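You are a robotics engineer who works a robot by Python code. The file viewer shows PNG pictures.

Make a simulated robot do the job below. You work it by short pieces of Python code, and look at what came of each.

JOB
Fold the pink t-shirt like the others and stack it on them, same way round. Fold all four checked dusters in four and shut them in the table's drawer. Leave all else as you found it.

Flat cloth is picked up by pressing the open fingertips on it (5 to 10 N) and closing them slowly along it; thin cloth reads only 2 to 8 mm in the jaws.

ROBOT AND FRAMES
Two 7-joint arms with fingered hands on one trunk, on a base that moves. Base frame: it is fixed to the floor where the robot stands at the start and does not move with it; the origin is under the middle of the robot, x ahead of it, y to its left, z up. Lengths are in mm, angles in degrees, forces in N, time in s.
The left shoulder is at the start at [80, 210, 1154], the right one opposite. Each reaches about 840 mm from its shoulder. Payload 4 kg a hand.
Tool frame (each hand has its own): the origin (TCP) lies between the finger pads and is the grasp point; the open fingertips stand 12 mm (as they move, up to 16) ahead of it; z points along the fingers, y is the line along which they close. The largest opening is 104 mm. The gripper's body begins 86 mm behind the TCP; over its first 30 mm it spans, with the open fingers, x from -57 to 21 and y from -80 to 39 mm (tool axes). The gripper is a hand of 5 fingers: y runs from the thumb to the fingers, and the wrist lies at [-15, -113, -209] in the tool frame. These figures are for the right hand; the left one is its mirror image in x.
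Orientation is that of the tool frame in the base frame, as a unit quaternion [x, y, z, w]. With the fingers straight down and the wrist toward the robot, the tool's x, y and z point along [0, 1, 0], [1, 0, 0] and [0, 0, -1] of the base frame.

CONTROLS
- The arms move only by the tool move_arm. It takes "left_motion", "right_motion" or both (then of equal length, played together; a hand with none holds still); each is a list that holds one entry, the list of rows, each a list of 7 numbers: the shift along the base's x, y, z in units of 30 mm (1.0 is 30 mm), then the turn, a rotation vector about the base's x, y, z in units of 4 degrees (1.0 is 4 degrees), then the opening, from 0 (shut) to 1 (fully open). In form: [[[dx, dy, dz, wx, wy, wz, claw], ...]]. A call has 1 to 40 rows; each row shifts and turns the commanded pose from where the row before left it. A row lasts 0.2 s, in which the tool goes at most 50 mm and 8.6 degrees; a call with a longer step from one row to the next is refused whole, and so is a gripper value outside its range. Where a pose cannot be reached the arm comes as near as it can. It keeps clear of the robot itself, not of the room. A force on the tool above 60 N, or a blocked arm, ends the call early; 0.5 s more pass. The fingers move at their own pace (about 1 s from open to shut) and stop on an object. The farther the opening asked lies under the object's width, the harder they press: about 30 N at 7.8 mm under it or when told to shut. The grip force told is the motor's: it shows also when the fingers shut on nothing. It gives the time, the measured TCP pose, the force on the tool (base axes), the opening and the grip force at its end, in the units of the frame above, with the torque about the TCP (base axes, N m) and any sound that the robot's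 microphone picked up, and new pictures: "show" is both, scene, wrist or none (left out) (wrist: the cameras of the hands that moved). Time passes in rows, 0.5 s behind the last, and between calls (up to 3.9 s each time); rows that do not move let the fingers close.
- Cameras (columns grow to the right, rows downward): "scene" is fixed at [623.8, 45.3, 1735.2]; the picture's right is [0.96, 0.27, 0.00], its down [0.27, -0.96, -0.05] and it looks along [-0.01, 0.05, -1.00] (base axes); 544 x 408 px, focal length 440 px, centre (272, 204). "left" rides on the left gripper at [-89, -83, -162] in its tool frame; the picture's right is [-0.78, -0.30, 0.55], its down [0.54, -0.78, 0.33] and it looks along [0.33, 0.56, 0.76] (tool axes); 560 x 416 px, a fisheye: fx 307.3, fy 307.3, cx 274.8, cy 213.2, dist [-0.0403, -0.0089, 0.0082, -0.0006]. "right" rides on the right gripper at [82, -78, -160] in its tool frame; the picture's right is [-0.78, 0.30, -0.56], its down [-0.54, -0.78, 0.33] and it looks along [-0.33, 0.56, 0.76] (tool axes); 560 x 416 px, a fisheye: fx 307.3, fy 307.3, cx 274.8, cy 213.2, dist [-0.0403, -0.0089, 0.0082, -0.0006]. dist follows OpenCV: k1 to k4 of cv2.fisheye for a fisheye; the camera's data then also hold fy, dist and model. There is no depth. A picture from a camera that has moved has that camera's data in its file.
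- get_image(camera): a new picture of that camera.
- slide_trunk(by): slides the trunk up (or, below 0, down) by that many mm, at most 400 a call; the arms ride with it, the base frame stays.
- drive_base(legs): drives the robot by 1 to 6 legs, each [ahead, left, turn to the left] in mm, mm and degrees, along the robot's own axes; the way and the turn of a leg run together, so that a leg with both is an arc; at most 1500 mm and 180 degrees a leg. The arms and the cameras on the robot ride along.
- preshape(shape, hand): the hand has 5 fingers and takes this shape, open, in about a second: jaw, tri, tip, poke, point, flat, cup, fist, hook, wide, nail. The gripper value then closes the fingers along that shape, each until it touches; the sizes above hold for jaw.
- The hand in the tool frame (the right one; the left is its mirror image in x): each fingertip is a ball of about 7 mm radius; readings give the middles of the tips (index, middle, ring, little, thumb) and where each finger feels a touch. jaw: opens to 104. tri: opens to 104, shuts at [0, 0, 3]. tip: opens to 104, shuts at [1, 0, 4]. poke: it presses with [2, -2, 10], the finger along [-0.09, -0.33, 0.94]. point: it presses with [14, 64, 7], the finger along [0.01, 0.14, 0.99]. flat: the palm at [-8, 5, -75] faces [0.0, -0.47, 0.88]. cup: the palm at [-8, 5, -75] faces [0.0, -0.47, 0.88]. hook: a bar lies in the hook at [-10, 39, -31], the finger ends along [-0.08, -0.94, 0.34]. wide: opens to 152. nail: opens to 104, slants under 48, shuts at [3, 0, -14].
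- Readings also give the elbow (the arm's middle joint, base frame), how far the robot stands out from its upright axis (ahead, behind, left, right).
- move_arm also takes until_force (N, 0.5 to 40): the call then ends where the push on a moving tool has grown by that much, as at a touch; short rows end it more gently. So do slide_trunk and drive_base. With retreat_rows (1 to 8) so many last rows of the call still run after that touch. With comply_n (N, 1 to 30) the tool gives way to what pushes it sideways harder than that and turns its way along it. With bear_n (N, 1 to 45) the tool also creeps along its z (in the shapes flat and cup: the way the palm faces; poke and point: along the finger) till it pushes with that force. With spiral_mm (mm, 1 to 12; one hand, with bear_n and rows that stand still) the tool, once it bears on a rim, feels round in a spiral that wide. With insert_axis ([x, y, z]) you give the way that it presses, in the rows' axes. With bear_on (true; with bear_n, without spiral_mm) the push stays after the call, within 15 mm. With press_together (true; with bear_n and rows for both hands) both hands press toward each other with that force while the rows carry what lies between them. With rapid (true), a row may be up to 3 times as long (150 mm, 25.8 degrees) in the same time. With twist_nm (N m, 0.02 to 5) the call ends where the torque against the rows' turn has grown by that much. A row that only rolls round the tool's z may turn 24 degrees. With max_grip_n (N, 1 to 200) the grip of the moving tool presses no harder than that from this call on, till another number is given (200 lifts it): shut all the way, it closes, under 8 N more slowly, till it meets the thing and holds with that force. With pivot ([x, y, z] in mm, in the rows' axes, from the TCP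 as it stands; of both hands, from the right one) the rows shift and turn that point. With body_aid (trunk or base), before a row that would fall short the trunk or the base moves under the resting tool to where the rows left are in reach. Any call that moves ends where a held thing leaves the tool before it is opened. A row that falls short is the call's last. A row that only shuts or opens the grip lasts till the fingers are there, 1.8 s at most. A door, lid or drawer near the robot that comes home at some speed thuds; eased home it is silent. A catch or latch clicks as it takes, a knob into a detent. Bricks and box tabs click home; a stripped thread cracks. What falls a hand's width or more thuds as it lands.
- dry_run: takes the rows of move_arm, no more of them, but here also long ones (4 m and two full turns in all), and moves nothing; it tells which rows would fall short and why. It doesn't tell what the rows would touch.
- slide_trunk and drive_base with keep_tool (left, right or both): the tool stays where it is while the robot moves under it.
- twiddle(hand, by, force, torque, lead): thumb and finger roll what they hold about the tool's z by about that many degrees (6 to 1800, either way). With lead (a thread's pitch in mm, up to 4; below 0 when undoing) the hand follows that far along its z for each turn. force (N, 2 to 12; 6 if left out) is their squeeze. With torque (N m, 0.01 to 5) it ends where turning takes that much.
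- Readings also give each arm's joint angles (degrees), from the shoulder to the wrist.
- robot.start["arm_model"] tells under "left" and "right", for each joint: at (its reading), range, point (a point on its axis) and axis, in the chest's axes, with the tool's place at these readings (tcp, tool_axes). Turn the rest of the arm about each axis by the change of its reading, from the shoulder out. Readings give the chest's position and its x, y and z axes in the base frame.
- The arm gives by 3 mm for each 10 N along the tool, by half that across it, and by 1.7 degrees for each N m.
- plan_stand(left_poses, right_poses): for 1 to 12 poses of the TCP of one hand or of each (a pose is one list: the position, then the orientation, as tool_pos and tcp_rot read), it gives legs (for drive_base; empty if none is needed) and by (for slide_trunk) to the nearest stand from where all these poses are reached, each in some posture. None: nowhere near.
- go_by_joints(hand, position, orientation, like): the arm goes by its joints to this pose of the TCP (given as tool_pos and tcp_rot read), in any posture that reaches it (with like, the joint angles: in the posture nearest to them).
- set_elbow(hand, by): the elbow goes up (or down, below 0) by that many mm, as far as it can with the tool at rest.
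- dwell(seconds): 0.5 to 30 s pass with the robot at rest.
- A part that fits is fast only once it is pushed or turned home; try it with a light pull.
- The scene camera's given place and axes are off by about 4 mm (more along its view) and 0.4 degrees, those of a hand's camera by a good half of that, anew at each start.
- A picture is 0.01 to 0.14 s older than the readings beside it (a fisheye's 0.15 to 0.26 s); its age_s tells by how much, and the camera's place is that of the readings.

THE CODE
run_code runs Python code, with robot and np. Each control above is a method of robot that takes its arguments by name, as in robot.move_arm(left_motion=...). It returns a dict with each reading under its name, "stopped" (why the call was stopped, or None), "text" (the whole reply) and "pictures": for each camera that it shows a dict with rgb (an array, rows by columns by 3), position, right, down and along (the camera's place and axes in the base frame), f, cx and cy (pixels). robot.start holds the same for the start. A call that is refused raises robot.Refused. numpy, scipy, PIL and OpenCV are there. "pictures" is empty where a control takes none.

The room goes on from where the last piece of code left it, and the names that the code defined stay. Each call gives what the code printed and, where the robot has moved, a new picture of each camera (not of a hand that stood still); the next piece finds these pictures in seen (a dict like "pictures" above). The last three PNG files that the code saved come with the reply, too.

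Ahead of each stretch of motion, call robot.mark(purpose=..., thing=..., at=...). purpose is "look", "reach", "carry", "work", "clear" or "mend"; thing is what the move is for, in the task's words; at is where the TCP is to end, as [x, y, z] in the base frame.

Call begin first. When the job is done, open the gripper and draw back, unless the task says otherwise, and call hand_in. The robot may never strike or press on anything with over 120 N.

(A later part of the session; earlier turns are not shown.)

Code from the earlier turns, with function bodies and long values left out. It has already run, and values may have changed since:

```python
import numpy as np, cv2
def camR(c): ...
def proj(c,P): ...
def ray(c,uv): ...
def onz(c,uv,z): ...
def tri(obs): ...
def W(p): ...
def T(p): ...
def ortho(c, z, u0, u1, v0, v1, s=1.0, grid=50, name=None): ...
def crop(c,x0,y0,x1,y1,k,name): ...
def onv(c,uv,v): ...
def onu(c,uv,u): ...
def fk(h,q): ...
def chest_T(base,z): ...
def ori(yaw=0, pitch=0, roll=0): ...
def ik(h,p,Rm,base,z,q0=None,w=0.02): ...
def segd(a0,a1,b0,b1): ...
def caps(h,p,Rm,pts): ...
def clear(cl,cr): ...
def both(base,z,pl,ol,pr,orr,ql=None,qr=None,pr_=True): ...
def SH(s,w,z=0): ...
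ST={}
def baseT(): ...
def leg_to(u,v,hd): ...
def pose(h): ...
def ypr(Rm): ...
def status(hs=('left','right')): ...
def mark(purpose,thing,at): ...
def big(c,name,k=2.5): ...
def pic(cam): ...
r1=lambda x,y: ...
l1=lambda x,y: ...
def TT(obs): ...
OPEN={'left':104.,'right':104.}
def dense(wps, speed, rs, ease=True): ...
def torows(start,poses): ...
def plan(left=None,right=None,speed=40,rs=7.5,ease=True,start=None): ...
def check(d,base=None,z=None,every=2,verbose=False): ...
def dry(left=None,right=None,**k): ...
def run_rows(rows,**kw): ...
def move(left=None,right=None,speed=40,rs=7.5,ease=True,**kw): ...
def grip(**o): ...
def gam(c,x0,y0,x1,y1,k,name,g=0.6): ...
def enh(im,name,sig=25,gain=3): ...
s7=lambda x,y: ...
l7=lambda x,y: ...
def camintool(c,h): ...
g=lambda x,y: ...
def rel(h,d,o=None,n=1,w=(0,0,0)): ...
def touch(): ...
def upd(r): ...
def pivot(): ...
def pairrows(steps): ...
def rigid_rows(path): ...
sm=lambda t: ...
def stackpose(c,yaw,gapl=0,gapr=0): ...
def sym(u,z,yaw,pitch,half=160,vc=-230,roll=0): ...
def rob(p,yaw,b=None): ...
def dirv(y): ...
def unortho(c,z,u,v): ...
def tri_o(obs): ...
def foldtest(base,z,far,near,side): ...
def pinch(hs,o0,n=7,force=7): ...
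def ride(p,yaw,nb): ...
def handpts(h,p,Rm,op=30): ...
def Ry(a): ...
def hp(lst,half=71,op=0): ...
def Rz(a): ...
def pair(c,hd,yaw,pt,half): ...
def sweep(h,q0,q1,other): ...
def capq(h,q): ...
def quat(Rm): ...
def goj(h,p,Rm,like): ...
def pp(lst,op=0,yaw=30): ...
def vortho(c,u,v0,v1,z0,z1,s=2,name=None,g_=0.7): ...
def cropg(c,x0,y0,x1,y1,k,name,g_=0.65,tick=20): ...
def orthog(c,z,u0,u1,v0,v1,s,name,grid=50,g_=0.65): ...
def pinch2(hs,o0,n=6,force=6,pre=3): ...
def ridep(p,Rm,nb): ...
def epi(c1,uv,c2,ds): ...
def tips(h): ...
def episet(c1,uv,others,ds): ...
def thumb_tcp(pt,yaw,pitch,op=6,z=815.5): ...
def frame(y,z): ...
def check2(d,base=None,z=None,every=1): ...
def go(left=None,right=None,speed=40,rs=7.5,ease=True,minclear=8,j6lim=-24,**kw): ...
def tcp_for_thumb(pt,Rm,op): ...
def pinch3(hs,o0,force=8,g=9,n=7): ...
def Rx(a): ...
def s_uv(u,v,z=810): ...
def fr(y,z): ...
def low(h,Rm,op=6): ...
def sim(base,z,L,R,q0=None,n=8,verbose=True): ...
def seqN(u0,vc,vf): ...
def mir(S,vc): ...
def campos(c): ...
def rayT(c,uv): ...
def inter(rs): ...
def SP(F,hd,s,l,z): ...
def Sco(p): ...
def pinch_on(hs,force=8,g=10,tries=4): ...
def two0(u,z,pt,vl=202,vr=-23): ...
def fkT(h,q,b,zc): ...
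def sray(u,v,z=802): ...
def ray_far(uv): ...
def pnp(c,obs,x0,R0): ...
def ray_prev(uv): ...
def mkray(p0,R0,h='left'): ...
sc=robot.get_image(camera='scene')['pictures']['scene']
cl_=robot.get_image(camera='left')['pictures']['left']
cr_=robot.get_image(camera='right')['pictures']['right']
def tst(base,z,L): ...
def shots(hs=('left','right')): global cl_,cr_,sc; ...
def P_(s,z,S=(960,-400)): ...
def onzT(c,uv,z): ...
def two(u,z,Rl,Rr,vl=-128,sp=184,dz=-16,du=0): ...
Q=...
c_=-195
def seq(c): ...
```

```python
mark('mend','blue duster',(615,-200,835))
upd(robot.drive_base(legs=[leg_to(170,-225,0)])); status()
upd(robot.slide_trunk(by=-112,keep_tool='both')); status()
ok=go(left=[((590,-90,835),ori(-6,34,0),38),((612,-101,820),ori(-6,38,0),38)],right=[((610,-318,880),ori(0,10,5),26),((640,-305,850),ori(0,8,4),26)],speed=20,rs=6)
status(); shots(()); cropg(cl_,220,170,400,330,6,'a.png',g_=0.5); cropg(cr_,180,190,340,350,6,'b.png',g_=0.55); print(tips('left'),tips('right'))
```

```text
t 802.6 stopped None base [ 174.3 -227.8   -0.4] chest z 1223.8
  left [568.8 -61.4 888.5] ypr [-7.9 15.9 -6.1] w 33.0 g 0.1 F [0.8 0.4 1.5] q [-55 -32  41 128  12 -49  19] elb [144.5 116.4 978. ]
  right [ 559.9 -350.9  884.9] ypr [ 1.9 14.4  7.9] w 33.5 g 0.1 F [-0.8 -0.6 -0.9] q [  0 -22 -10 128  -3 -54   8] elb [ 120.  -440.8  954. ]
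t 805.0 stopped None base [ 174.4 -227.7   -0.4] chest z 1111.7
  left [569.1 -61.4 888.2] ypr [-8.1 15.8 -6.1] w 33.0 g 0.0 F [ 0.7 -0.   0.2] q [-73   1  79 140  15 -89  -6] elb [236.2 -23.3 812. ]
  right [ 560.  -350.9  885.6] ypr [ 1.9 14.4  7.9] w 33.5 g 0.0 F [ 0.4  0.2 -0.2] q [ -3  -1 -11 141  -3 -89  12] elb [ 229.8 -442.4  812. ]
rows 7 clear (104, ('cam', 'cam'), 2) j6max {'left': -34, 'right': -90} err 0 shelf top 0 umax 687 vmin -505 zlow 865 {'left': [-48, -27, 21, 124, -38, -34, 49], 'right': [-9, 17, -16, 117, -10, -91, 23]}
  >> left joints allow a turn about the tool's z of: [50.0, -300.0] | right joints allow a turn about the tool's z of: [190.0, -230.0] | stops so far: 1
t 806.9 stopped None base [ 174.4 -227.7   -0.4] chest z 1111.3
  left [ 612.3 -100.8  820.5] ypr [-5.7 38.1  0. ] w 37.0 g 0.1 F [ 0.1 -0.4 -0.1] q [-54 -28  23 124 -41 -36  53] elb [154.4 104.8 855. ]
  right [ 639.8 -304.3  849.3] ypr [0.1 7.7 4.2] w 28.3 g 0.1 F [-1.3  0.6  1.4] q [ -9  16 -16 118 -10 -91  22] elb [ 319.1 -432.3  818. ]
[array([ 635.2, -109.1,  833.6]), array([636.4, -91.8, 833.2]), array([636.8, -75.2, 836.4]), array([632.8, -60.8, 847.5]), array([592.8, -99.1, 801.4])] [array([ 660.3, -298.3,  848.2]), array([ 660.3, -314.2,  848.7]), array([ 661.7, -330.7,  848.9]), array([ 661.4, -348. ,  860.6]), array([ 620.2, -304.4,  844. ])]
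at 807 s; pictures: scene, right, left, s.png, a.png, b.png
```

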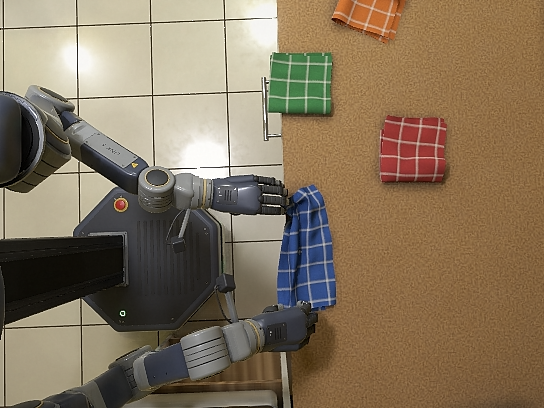

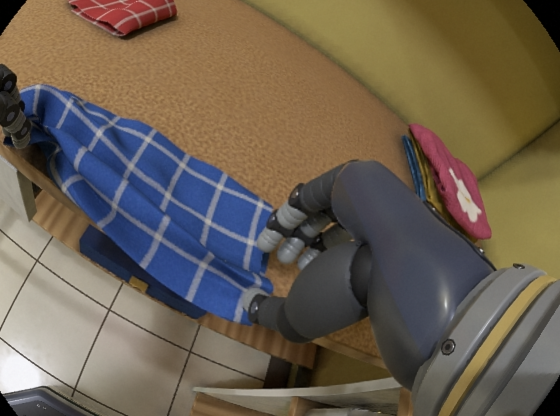

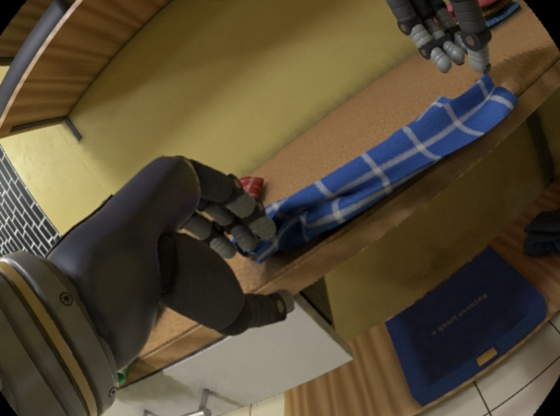

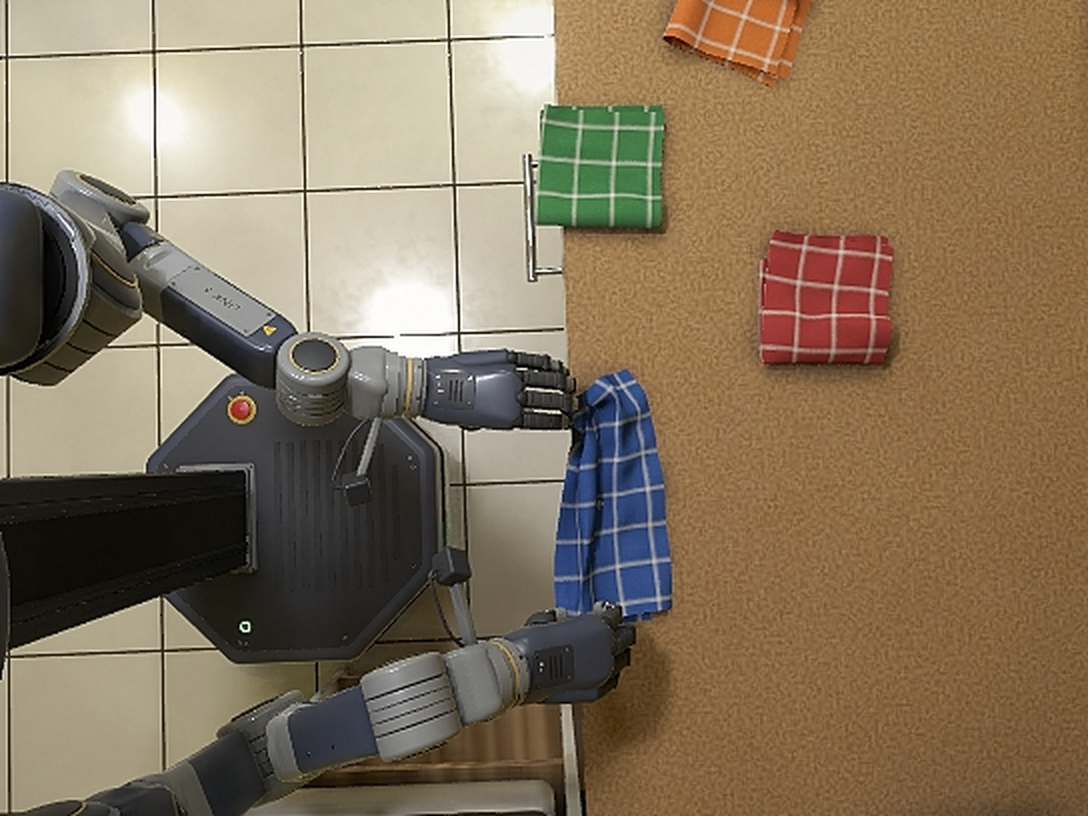

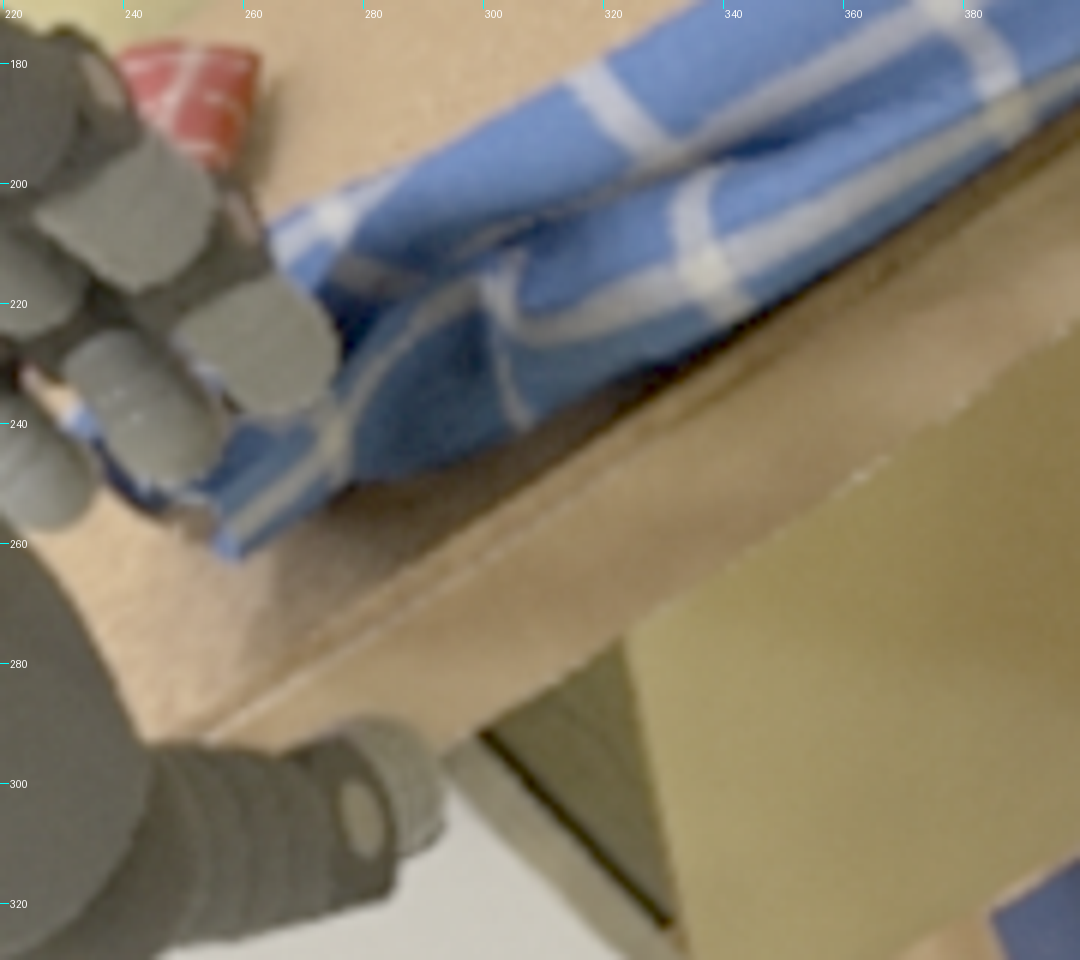

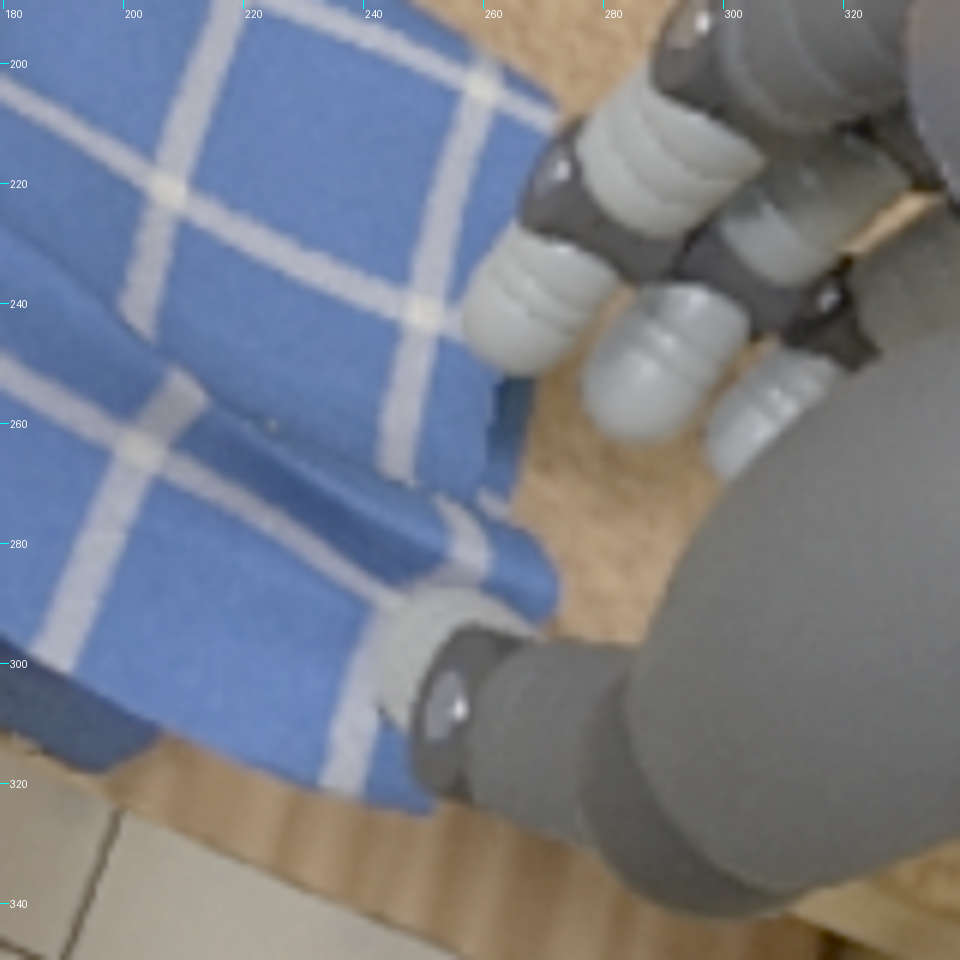

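```python
mark('mend','blue duster',(641,-203,820))
ok=go(left=[((626,-102,828),ori(-6,38,0),38),((638,-102,827),ori(-6,38,0),38)],right=[((641,-305,833),ori(0,8,4),26),((641,-305,818),ori(0,8,4),26)],speed=10)
if ok:
    L=[rel('left',(0.6,0,-1),o,1)[0] for o in (30,22,14,6,0)]+rel('left',(0,0,0),0,3)
    R=[rel('right',(0,0,0),o,1)[0] for o in (20,14,8,3,0)]+rel('right',(0,0,0),0,3)
    upd(robot.move_arm(left_motion=[L],right_motion=[R],max_grip_n=13)); OPEN['left']=OPEN['right']=0
    status(); shots(()); cropg(cl_,200,170,380,330,6,'a.png',g_=0.5); cropg(cr_,180,190,340,350,6,'b.png',g_=0.55); print(ST['left_fingertips'],ST['right_fingertips'])
```

```text
rows 5 clear (68, ('cam', 'cam'), 4) j6max {'left': -36, 'right': -84} err 0 shelf top 0 umax 688 vmin -501 zlow 833 {'left': [-58, -23, 32, 121, -31, -36, 44], 'right': [-9, 12, -16, 115, -11, -84, 23]}
  >> left joints allow a turn about the tool's z of: [60.0, -300.0] | right joints allow a turn about the tool's z of: [190.0, -230.0] | stops so far: 1
t 810.3 stopped None base [ 174.4 -227.7   -0.4] chest z 1111.3
  left [ 640.8 -102.7  821.8] ypr [-6.2 38.  -0. ] w 0.0 g 13.0 F [0.3 0.1 1.2] q [-57 -22  31 121 -32 -35  44] elb [175.8  86.4 840. ]
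  right [ 641.5 -305.5  818.3] ypr [0.1 8.2 3.7] w 0.0 g 13.1 F [-0.4 -0.3  0.6] q [ -8  11 -16 116 -12 -84  23] elb [ 292.6 -436.3  813. ]
[[-7.0, 5.1, 5.6], [10.6, 3.8, 5.7], [28.1, -0.6, 0.1], [42.6, 1.0, -13.5], [0.1, -10.7, 3.7]] [[5.6, 3.2, 3.7], [-11.9, 1.7, 5.0], [-26.8, -0.3, 0.9], [-41.6, 1.8, -12.0], [0.1, -8.6, 3.6]]
at 810 s; pictures: scene, right, left, s.png, a.png, b.png
```

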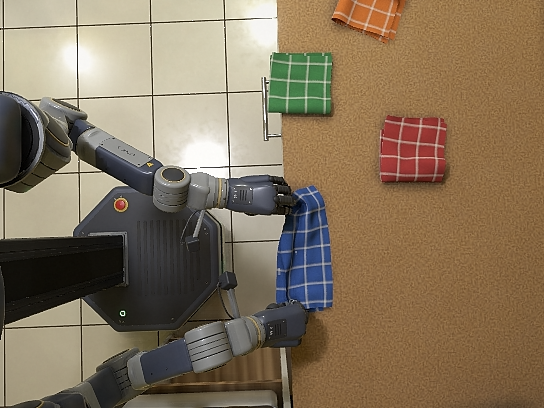

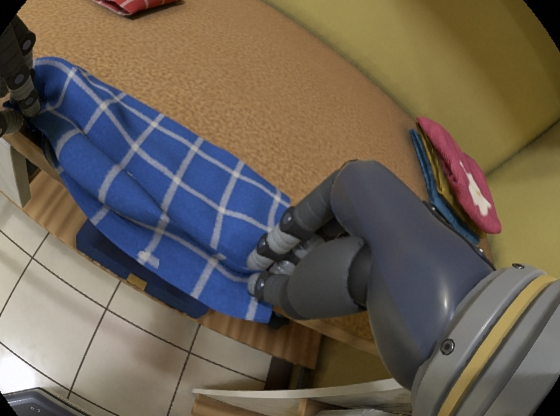

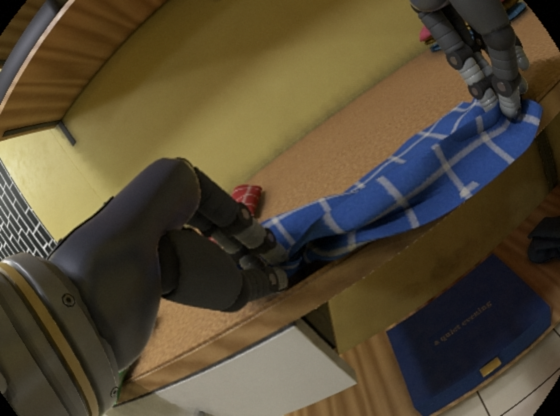

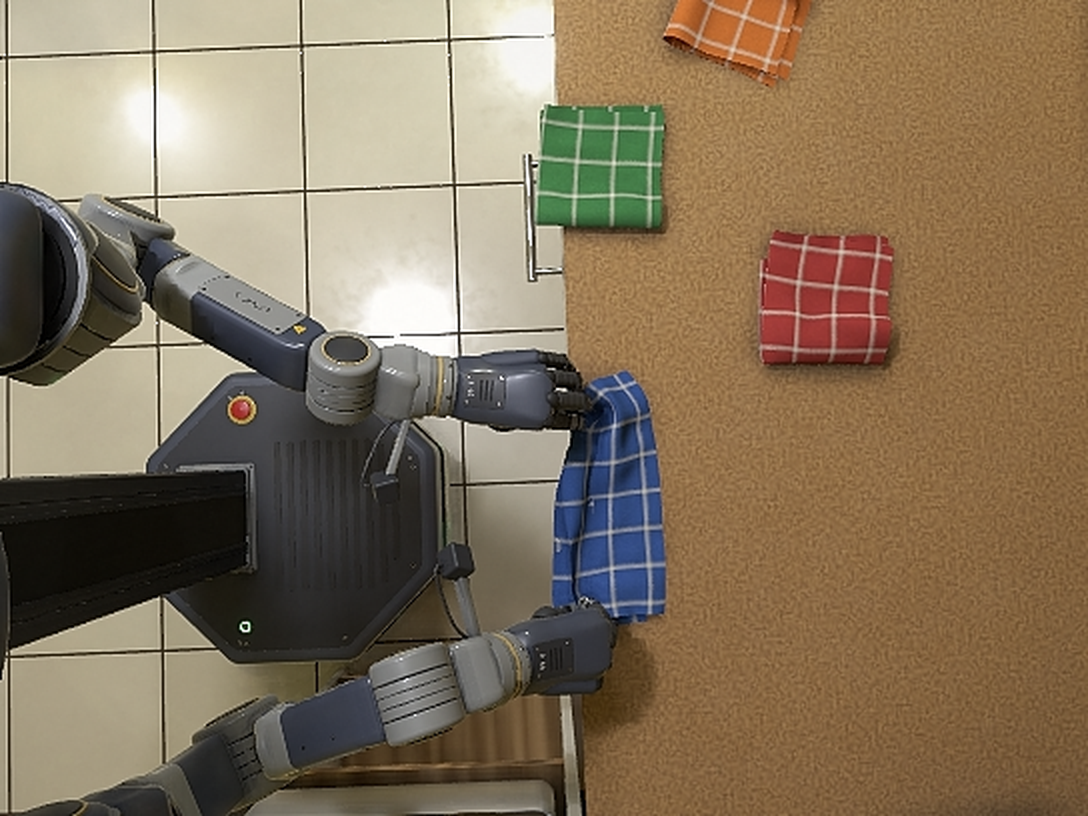

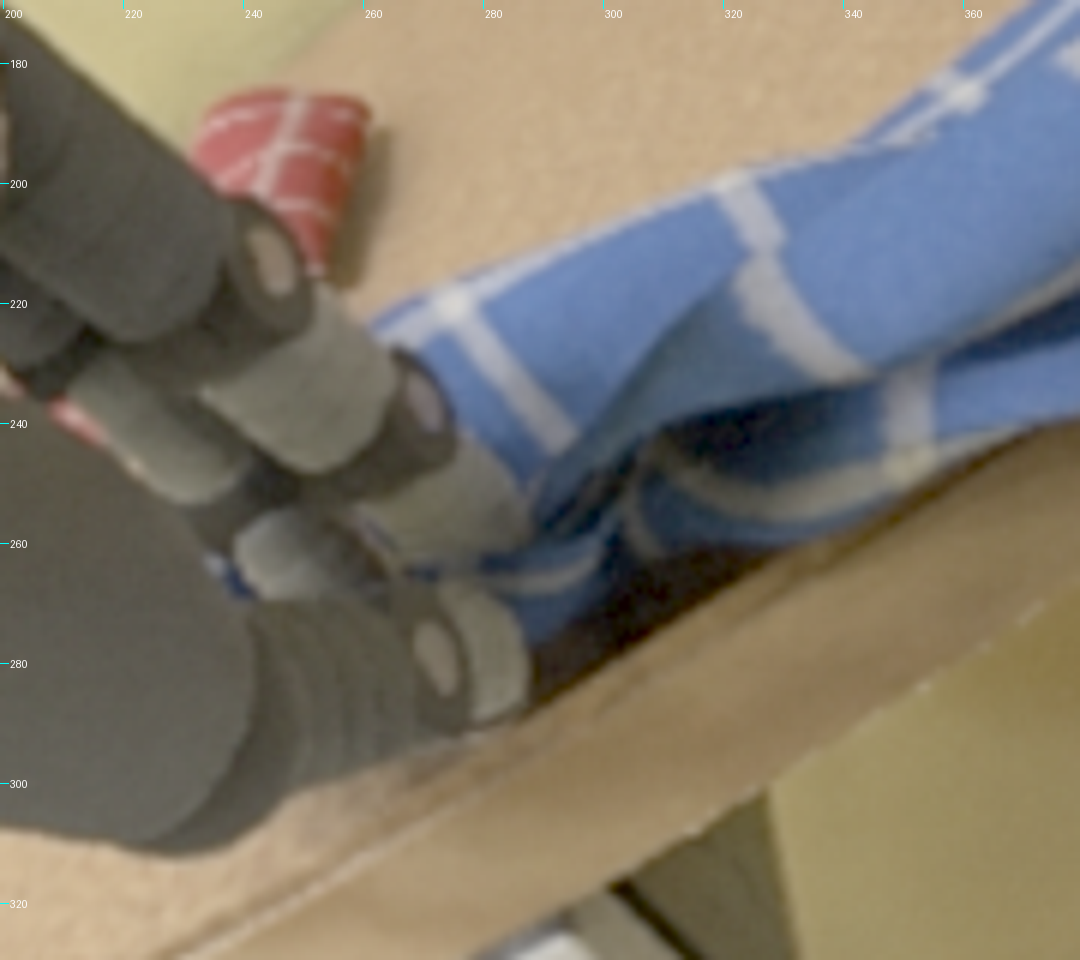

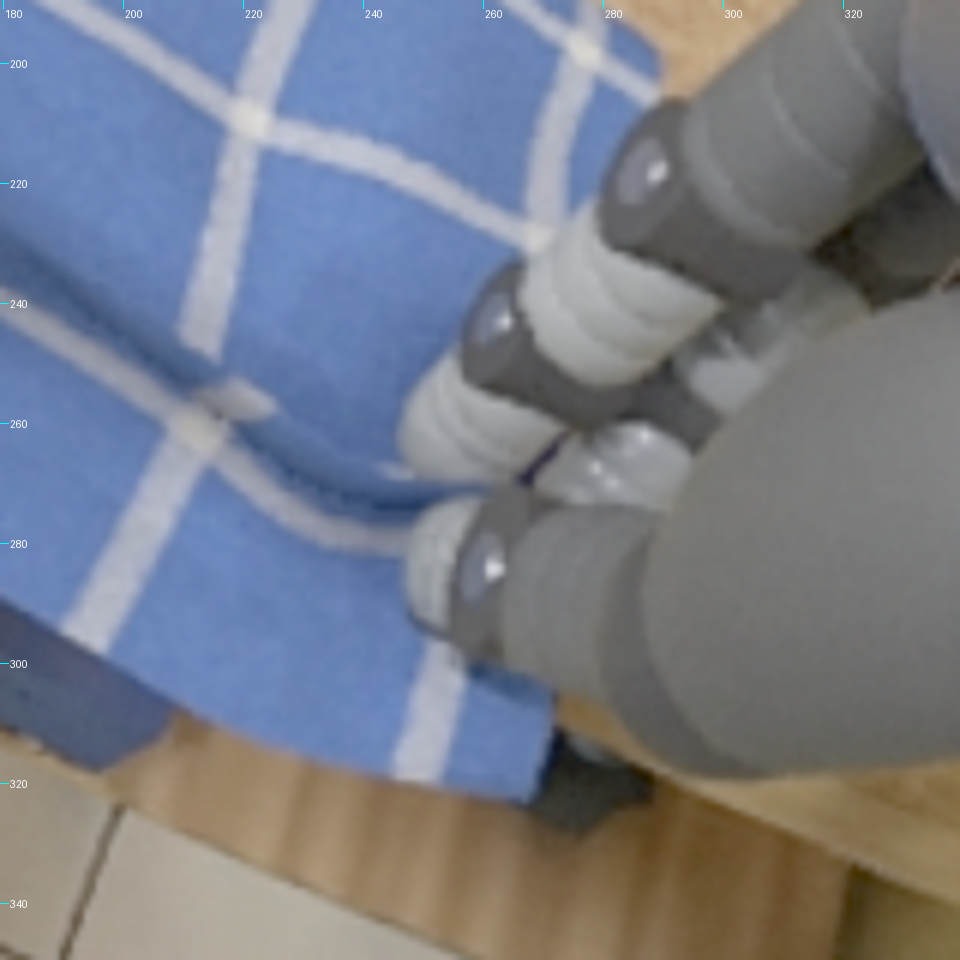

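```python
mark('mend','blue duster',(770,-200,945))
ok=go(left=[((655,-102,850),ori(-6,30,-2),0),((705,-100,895),ori(-6,18,-4),0),((770,-98,925),ori(-6,10,-6),0)],
      right=[((650,-305,860),ori(0,6,2),0),((700,-304,920),ori(0,4,0),0),((770,-304,958),ori(0,4,-2),0)],speed=18,rs=5,max_grip_n=15)
status(); shots(('left','right'))
```

```text
rows 13 clear (26, ('cam', 'cam'), 12) j6max {'left': -38, 'right': -86} err 0 shelf top 0 umax 821 vmin -501 zlow 837 {'left': [-33, 50, 41, 95, -14, -89, -20], 'right': [-10, 55, -12, 85, -5, -101, 17]}
  >> left joints allow a turn about the tool's z of: [140.0, -150.0] | right joints allow a turn about the tool's z of: [100.0, -130.0] | stops so far: 1
t 813.6 stopped None base [ 174.4 -227.7   -0.4] chest z 1112.0
  left [770.2 -98.  925.4] ypr [-5.9 10.1 -5.9] w 0.0 g 15.1 F [0.6 0.8 0.3] q [-37  52  46  96 -18 -88 -23] elb [ 426.6 -166.4  917. ]
  right [ 770.  -304.2  957.8] ypr [ 0.   4.1 -2. ] w 0.0 g 15.0 F [-0.  -1.4 -0.4] q [  -8   54  -14   87   -4 -102   18] elb [ 483.3 -408.3  921. ]
at 814 s; pictures: scene, right, left, s.png, l.png, r.png
```

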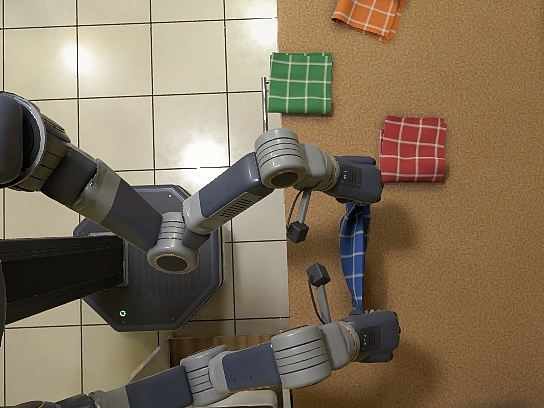

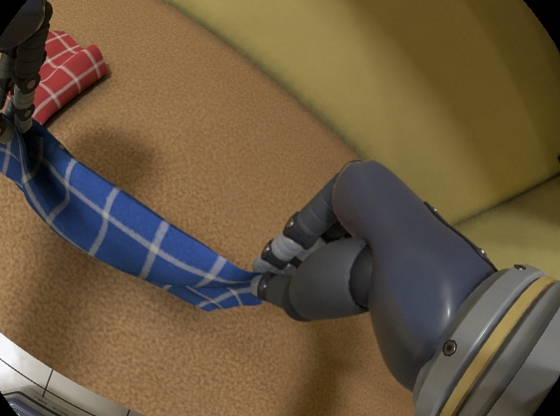

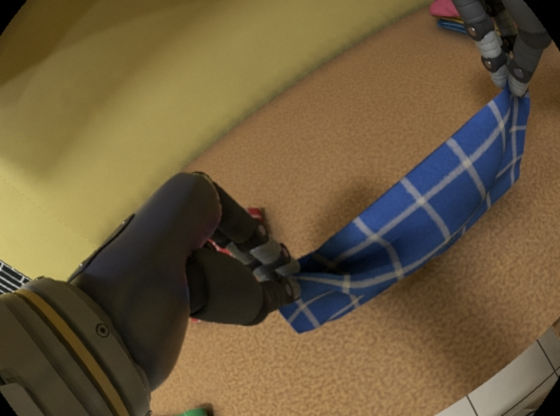

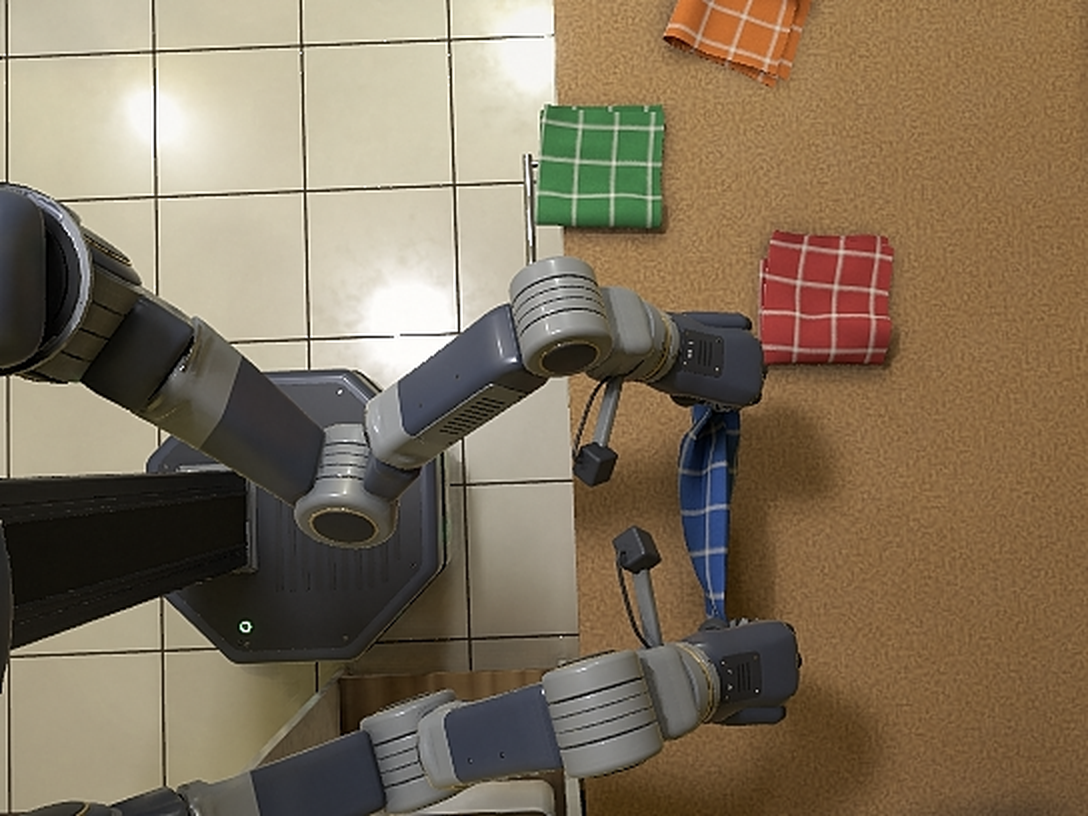

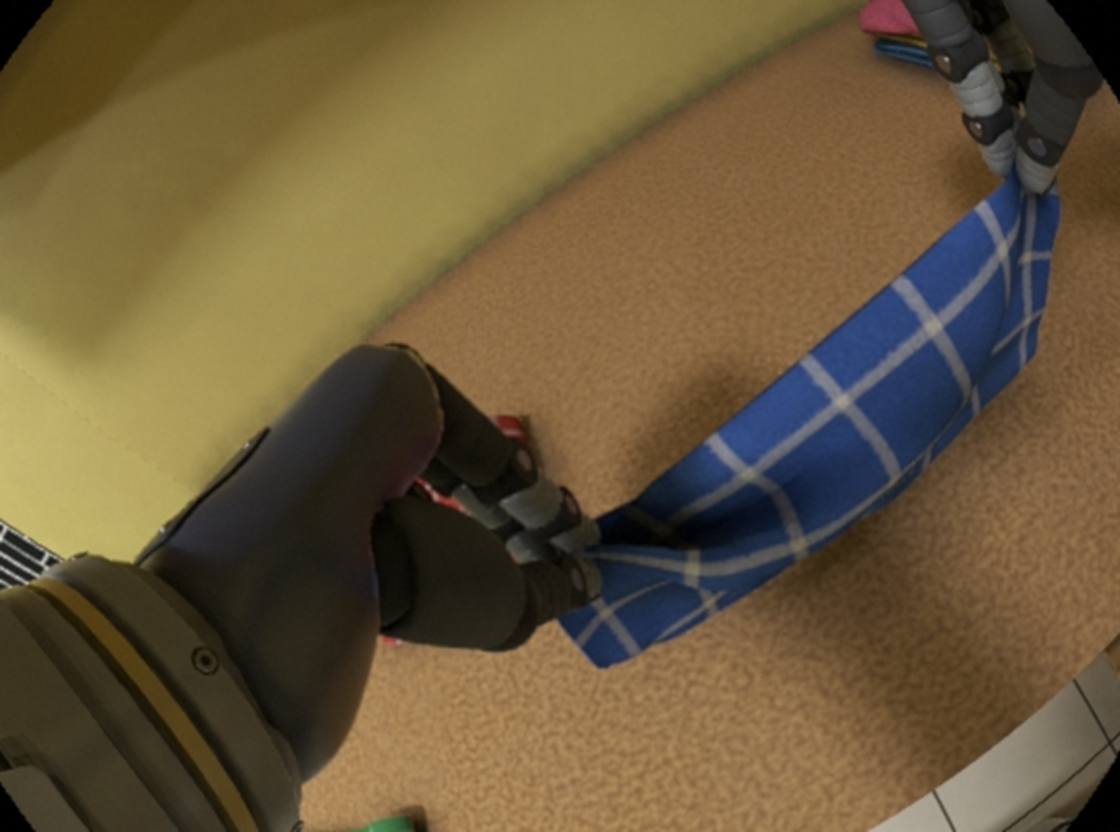

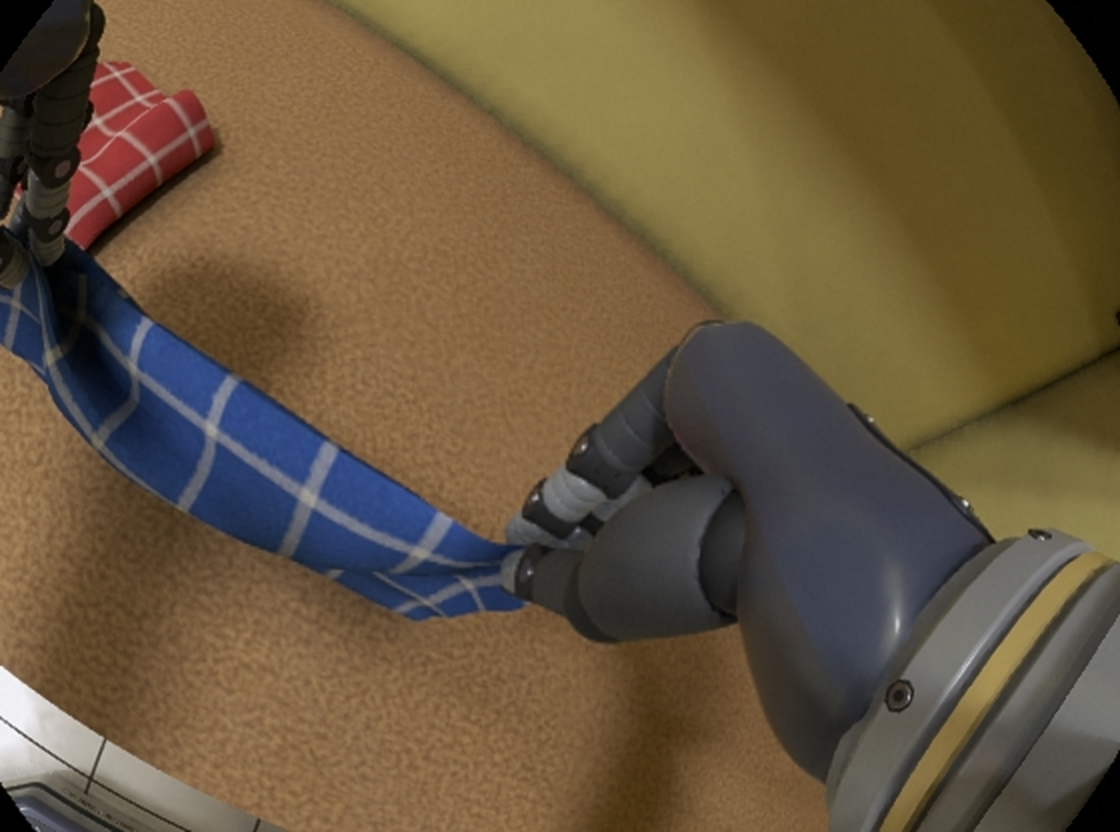

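```python
mark('work','blue duster',(642,-200,822))
ok=go(left=[((795,-97,897),ori(-6,12,-6),0),((762,-97,858),ori(-6,18,-6),0),((715,-97,832),ori(-6,26,-5),0),((655,-97,821),ori(-6,33,-4),0)],
      right=[((792,-305,935),ori(0,8,0),0),((745,-305,880),ori(-2,15,2),0),((690,-305,840),ori(-4,24,3),0),((626,-305,820),ori(-5,33,3),0)],speed=18,rs=5)
status(); shots(('left','right')); orthog(sc,803,560,880,-370,-30,3,'s.png')
```

```text
rows 15 clear (19, ('cam', 'cam'), 13) j6max {'left': -38, 'right': -51} err 0 shelf top 0 umax 839 vmin -522 zlow 830 {'left': [-58, -17, 42, 119, -7, -38, 22], 'right': [-11, -11, -23, 118, -48, -51, 47]}
  >> left joints allow a turn about the tool's z of: [50.0, -160.0] | right joints allow a turn about the tool's z of: [220.0, -320.0] | stops so far: 1
t 817.7 stopped None base [ 174.4 -227.7   -0.4] chest z 1111.3
  left [655.1 -97.  820.2] ypr [-5.8 32.7 -4.1] w 0.0 g 15.0 F [1.2 0.5 1.7] q [-66 -19  46 120  -9 -40  28] elb [195.9  76.8 831. ]
  right [ 625.7 -304.7  819.9] ypr [-5.1 32.7  3.1] w 0.0 g 15.8 F [ 0.1 -0.4 -0.3] q [-11 -12 -23 119 -48 -51  46] elb [ 177.1 -459.1  821. ]
at 818 s; pictures: scene, right, left, l.png, r.png, s.png
```

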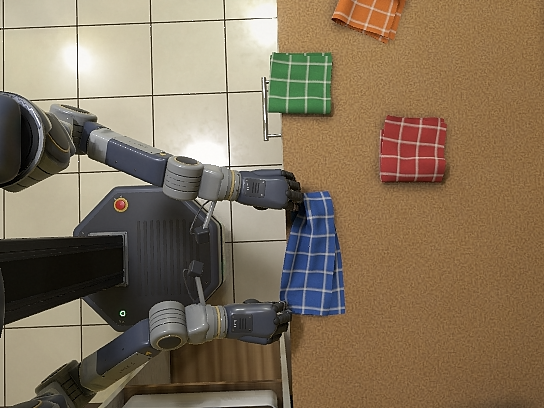

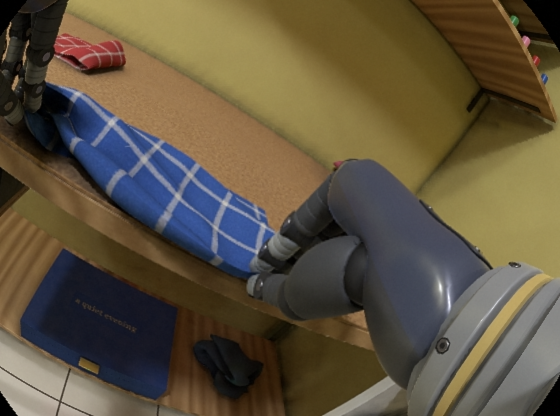

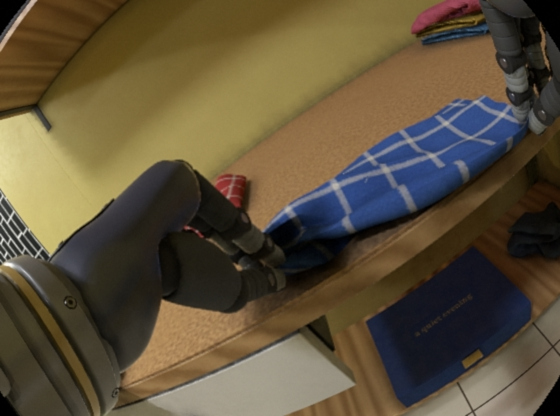

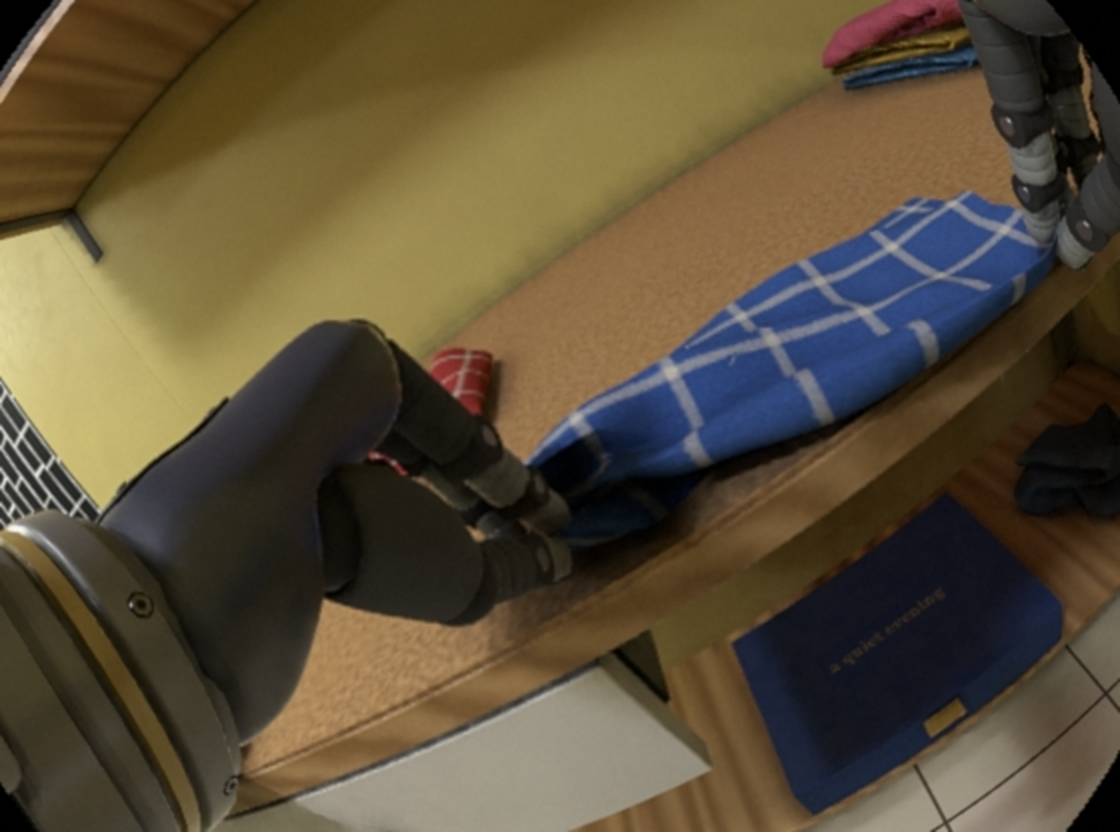

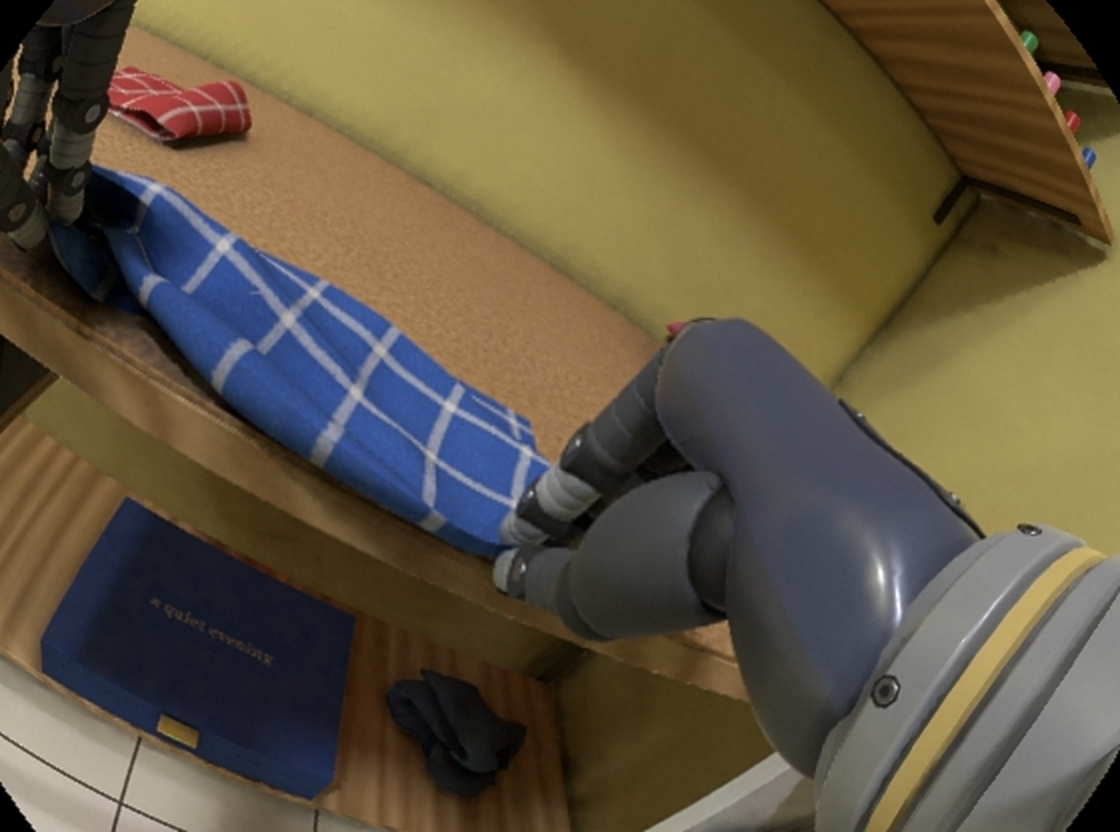

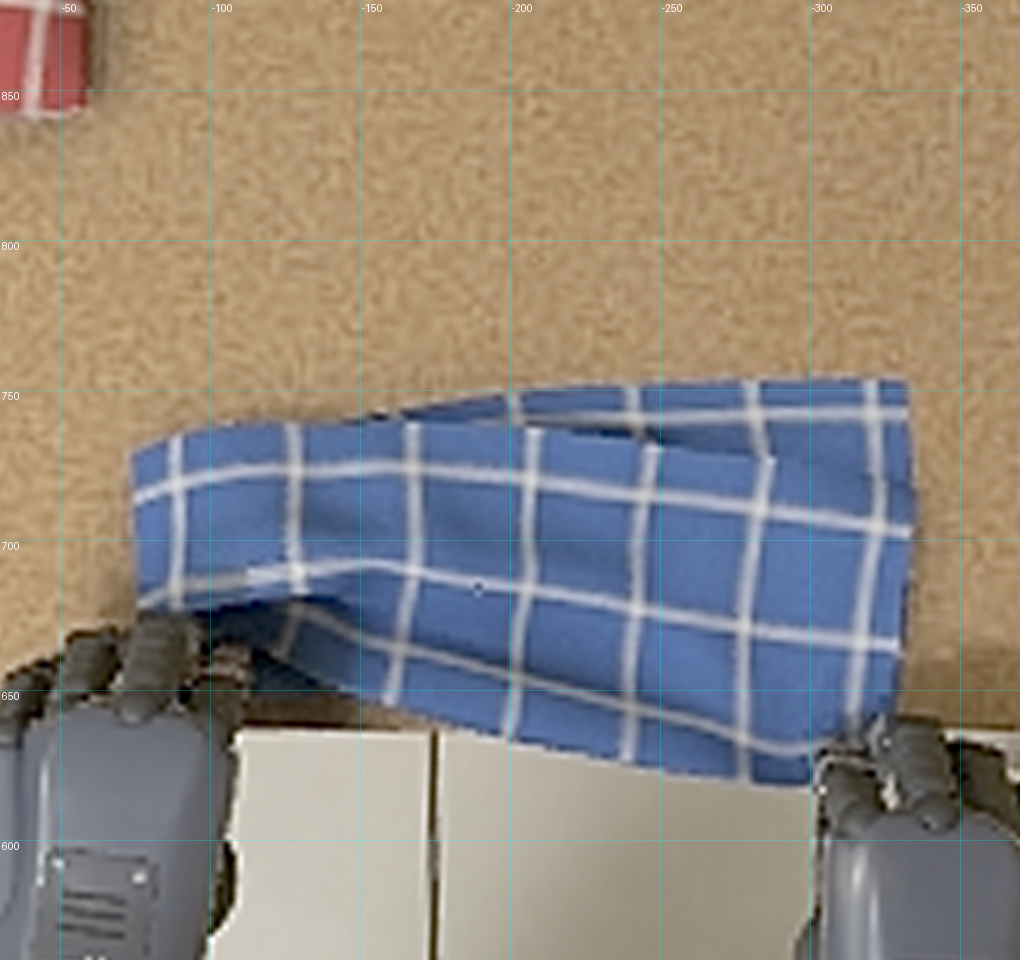

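```python
mark('work','blue duster',(628,-200,820))
ok=go(left=[((640,-96,819),ori(-6,33,-4),0)],right=[((613,-305,818),ori(-5,33,3),0)],speed=6)
if ok:
    mark('clear','blue duster',(600,-200,850))
    grip(left=[14,28,28],right=[14,28,28])
    ok=go(left=[((620,-94,826),ori(-6,33,-4),30),((585,-75,850),ori(-6,30,-4),36),((570,-75,865),ori(-6,28,-4),40)],
          right=[((596,-307,826),ori(-5,31,3),28),((615,-305,872),ori(0,14,3),16),((675,-290,845),ori(0,2,0),0)],speed=18,rs=6,max_grip_n=6)
status(); shots(('left','right')); orthog(sc,803,560,880,-370,-30,3,'s.png')
```

```text
rows 4 clear (19, ('cam', 'cam'), 0) j6max {'left': -38, 'right': -51} err 0 shelf top 0 umax 681 vmin -525 zlow 829 {'left': [-63, -23, 42, 121, -12, -38, 32], 'right': [-11, -14, -24, 119, -50, -51, 48]}
  >> left joints allow a turn about the tool's z of: [50.0, -160.0] | right joints allow a turn about the tool's z of: [70.0, -130.0] | stops so far: 1
  >> left joints allow a turn about the tool's z of: [50.0, -160.0] | right joints allow a turn about the tool's z of: [70.0, -130.0] | stops so far: 1
rows 9 clear (22, ('cam', 'cam'), 0) j6max {'left': -38, 'right': -52} err 0 shelf top 0 umax 728 vmin -527 zlow 832 {'left': [-60, -34, 41, 139, -5, -51, 33], 'right': [-10, 28, -17, 104, -9, -96, 24]}
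  >> left joints allow a turn about the tool's z of: [40.0, -80.0] | right joints allow a turn about the tool's z of: [170.0, -220.0] | stops so far: 1
t 822.8 stopped None base [ 174.4 -227.7   -0.4] chest z 1111.7
  left [569.2 -74.7 865. ] ypr [-6.  28.3 -3.7] w 39.8 g 0.0 F [ 0.8 -1.2 -0.5] q [-59 -35  38 140  -7 -51  34] elb [149.1 133.8 874. ]
  right [ 674.2 -290.5  845.4] ypr [ 0.   2.  -0.4] w 0.0 g 5.9 F [0.1 0.3 1.2] q [ -9  28 -18 105  -9 -97  24] elb [ 376.6 -423.4  837.9]
at 823 s; pictures: scene, right, left, l.png, r.png, s.png
```

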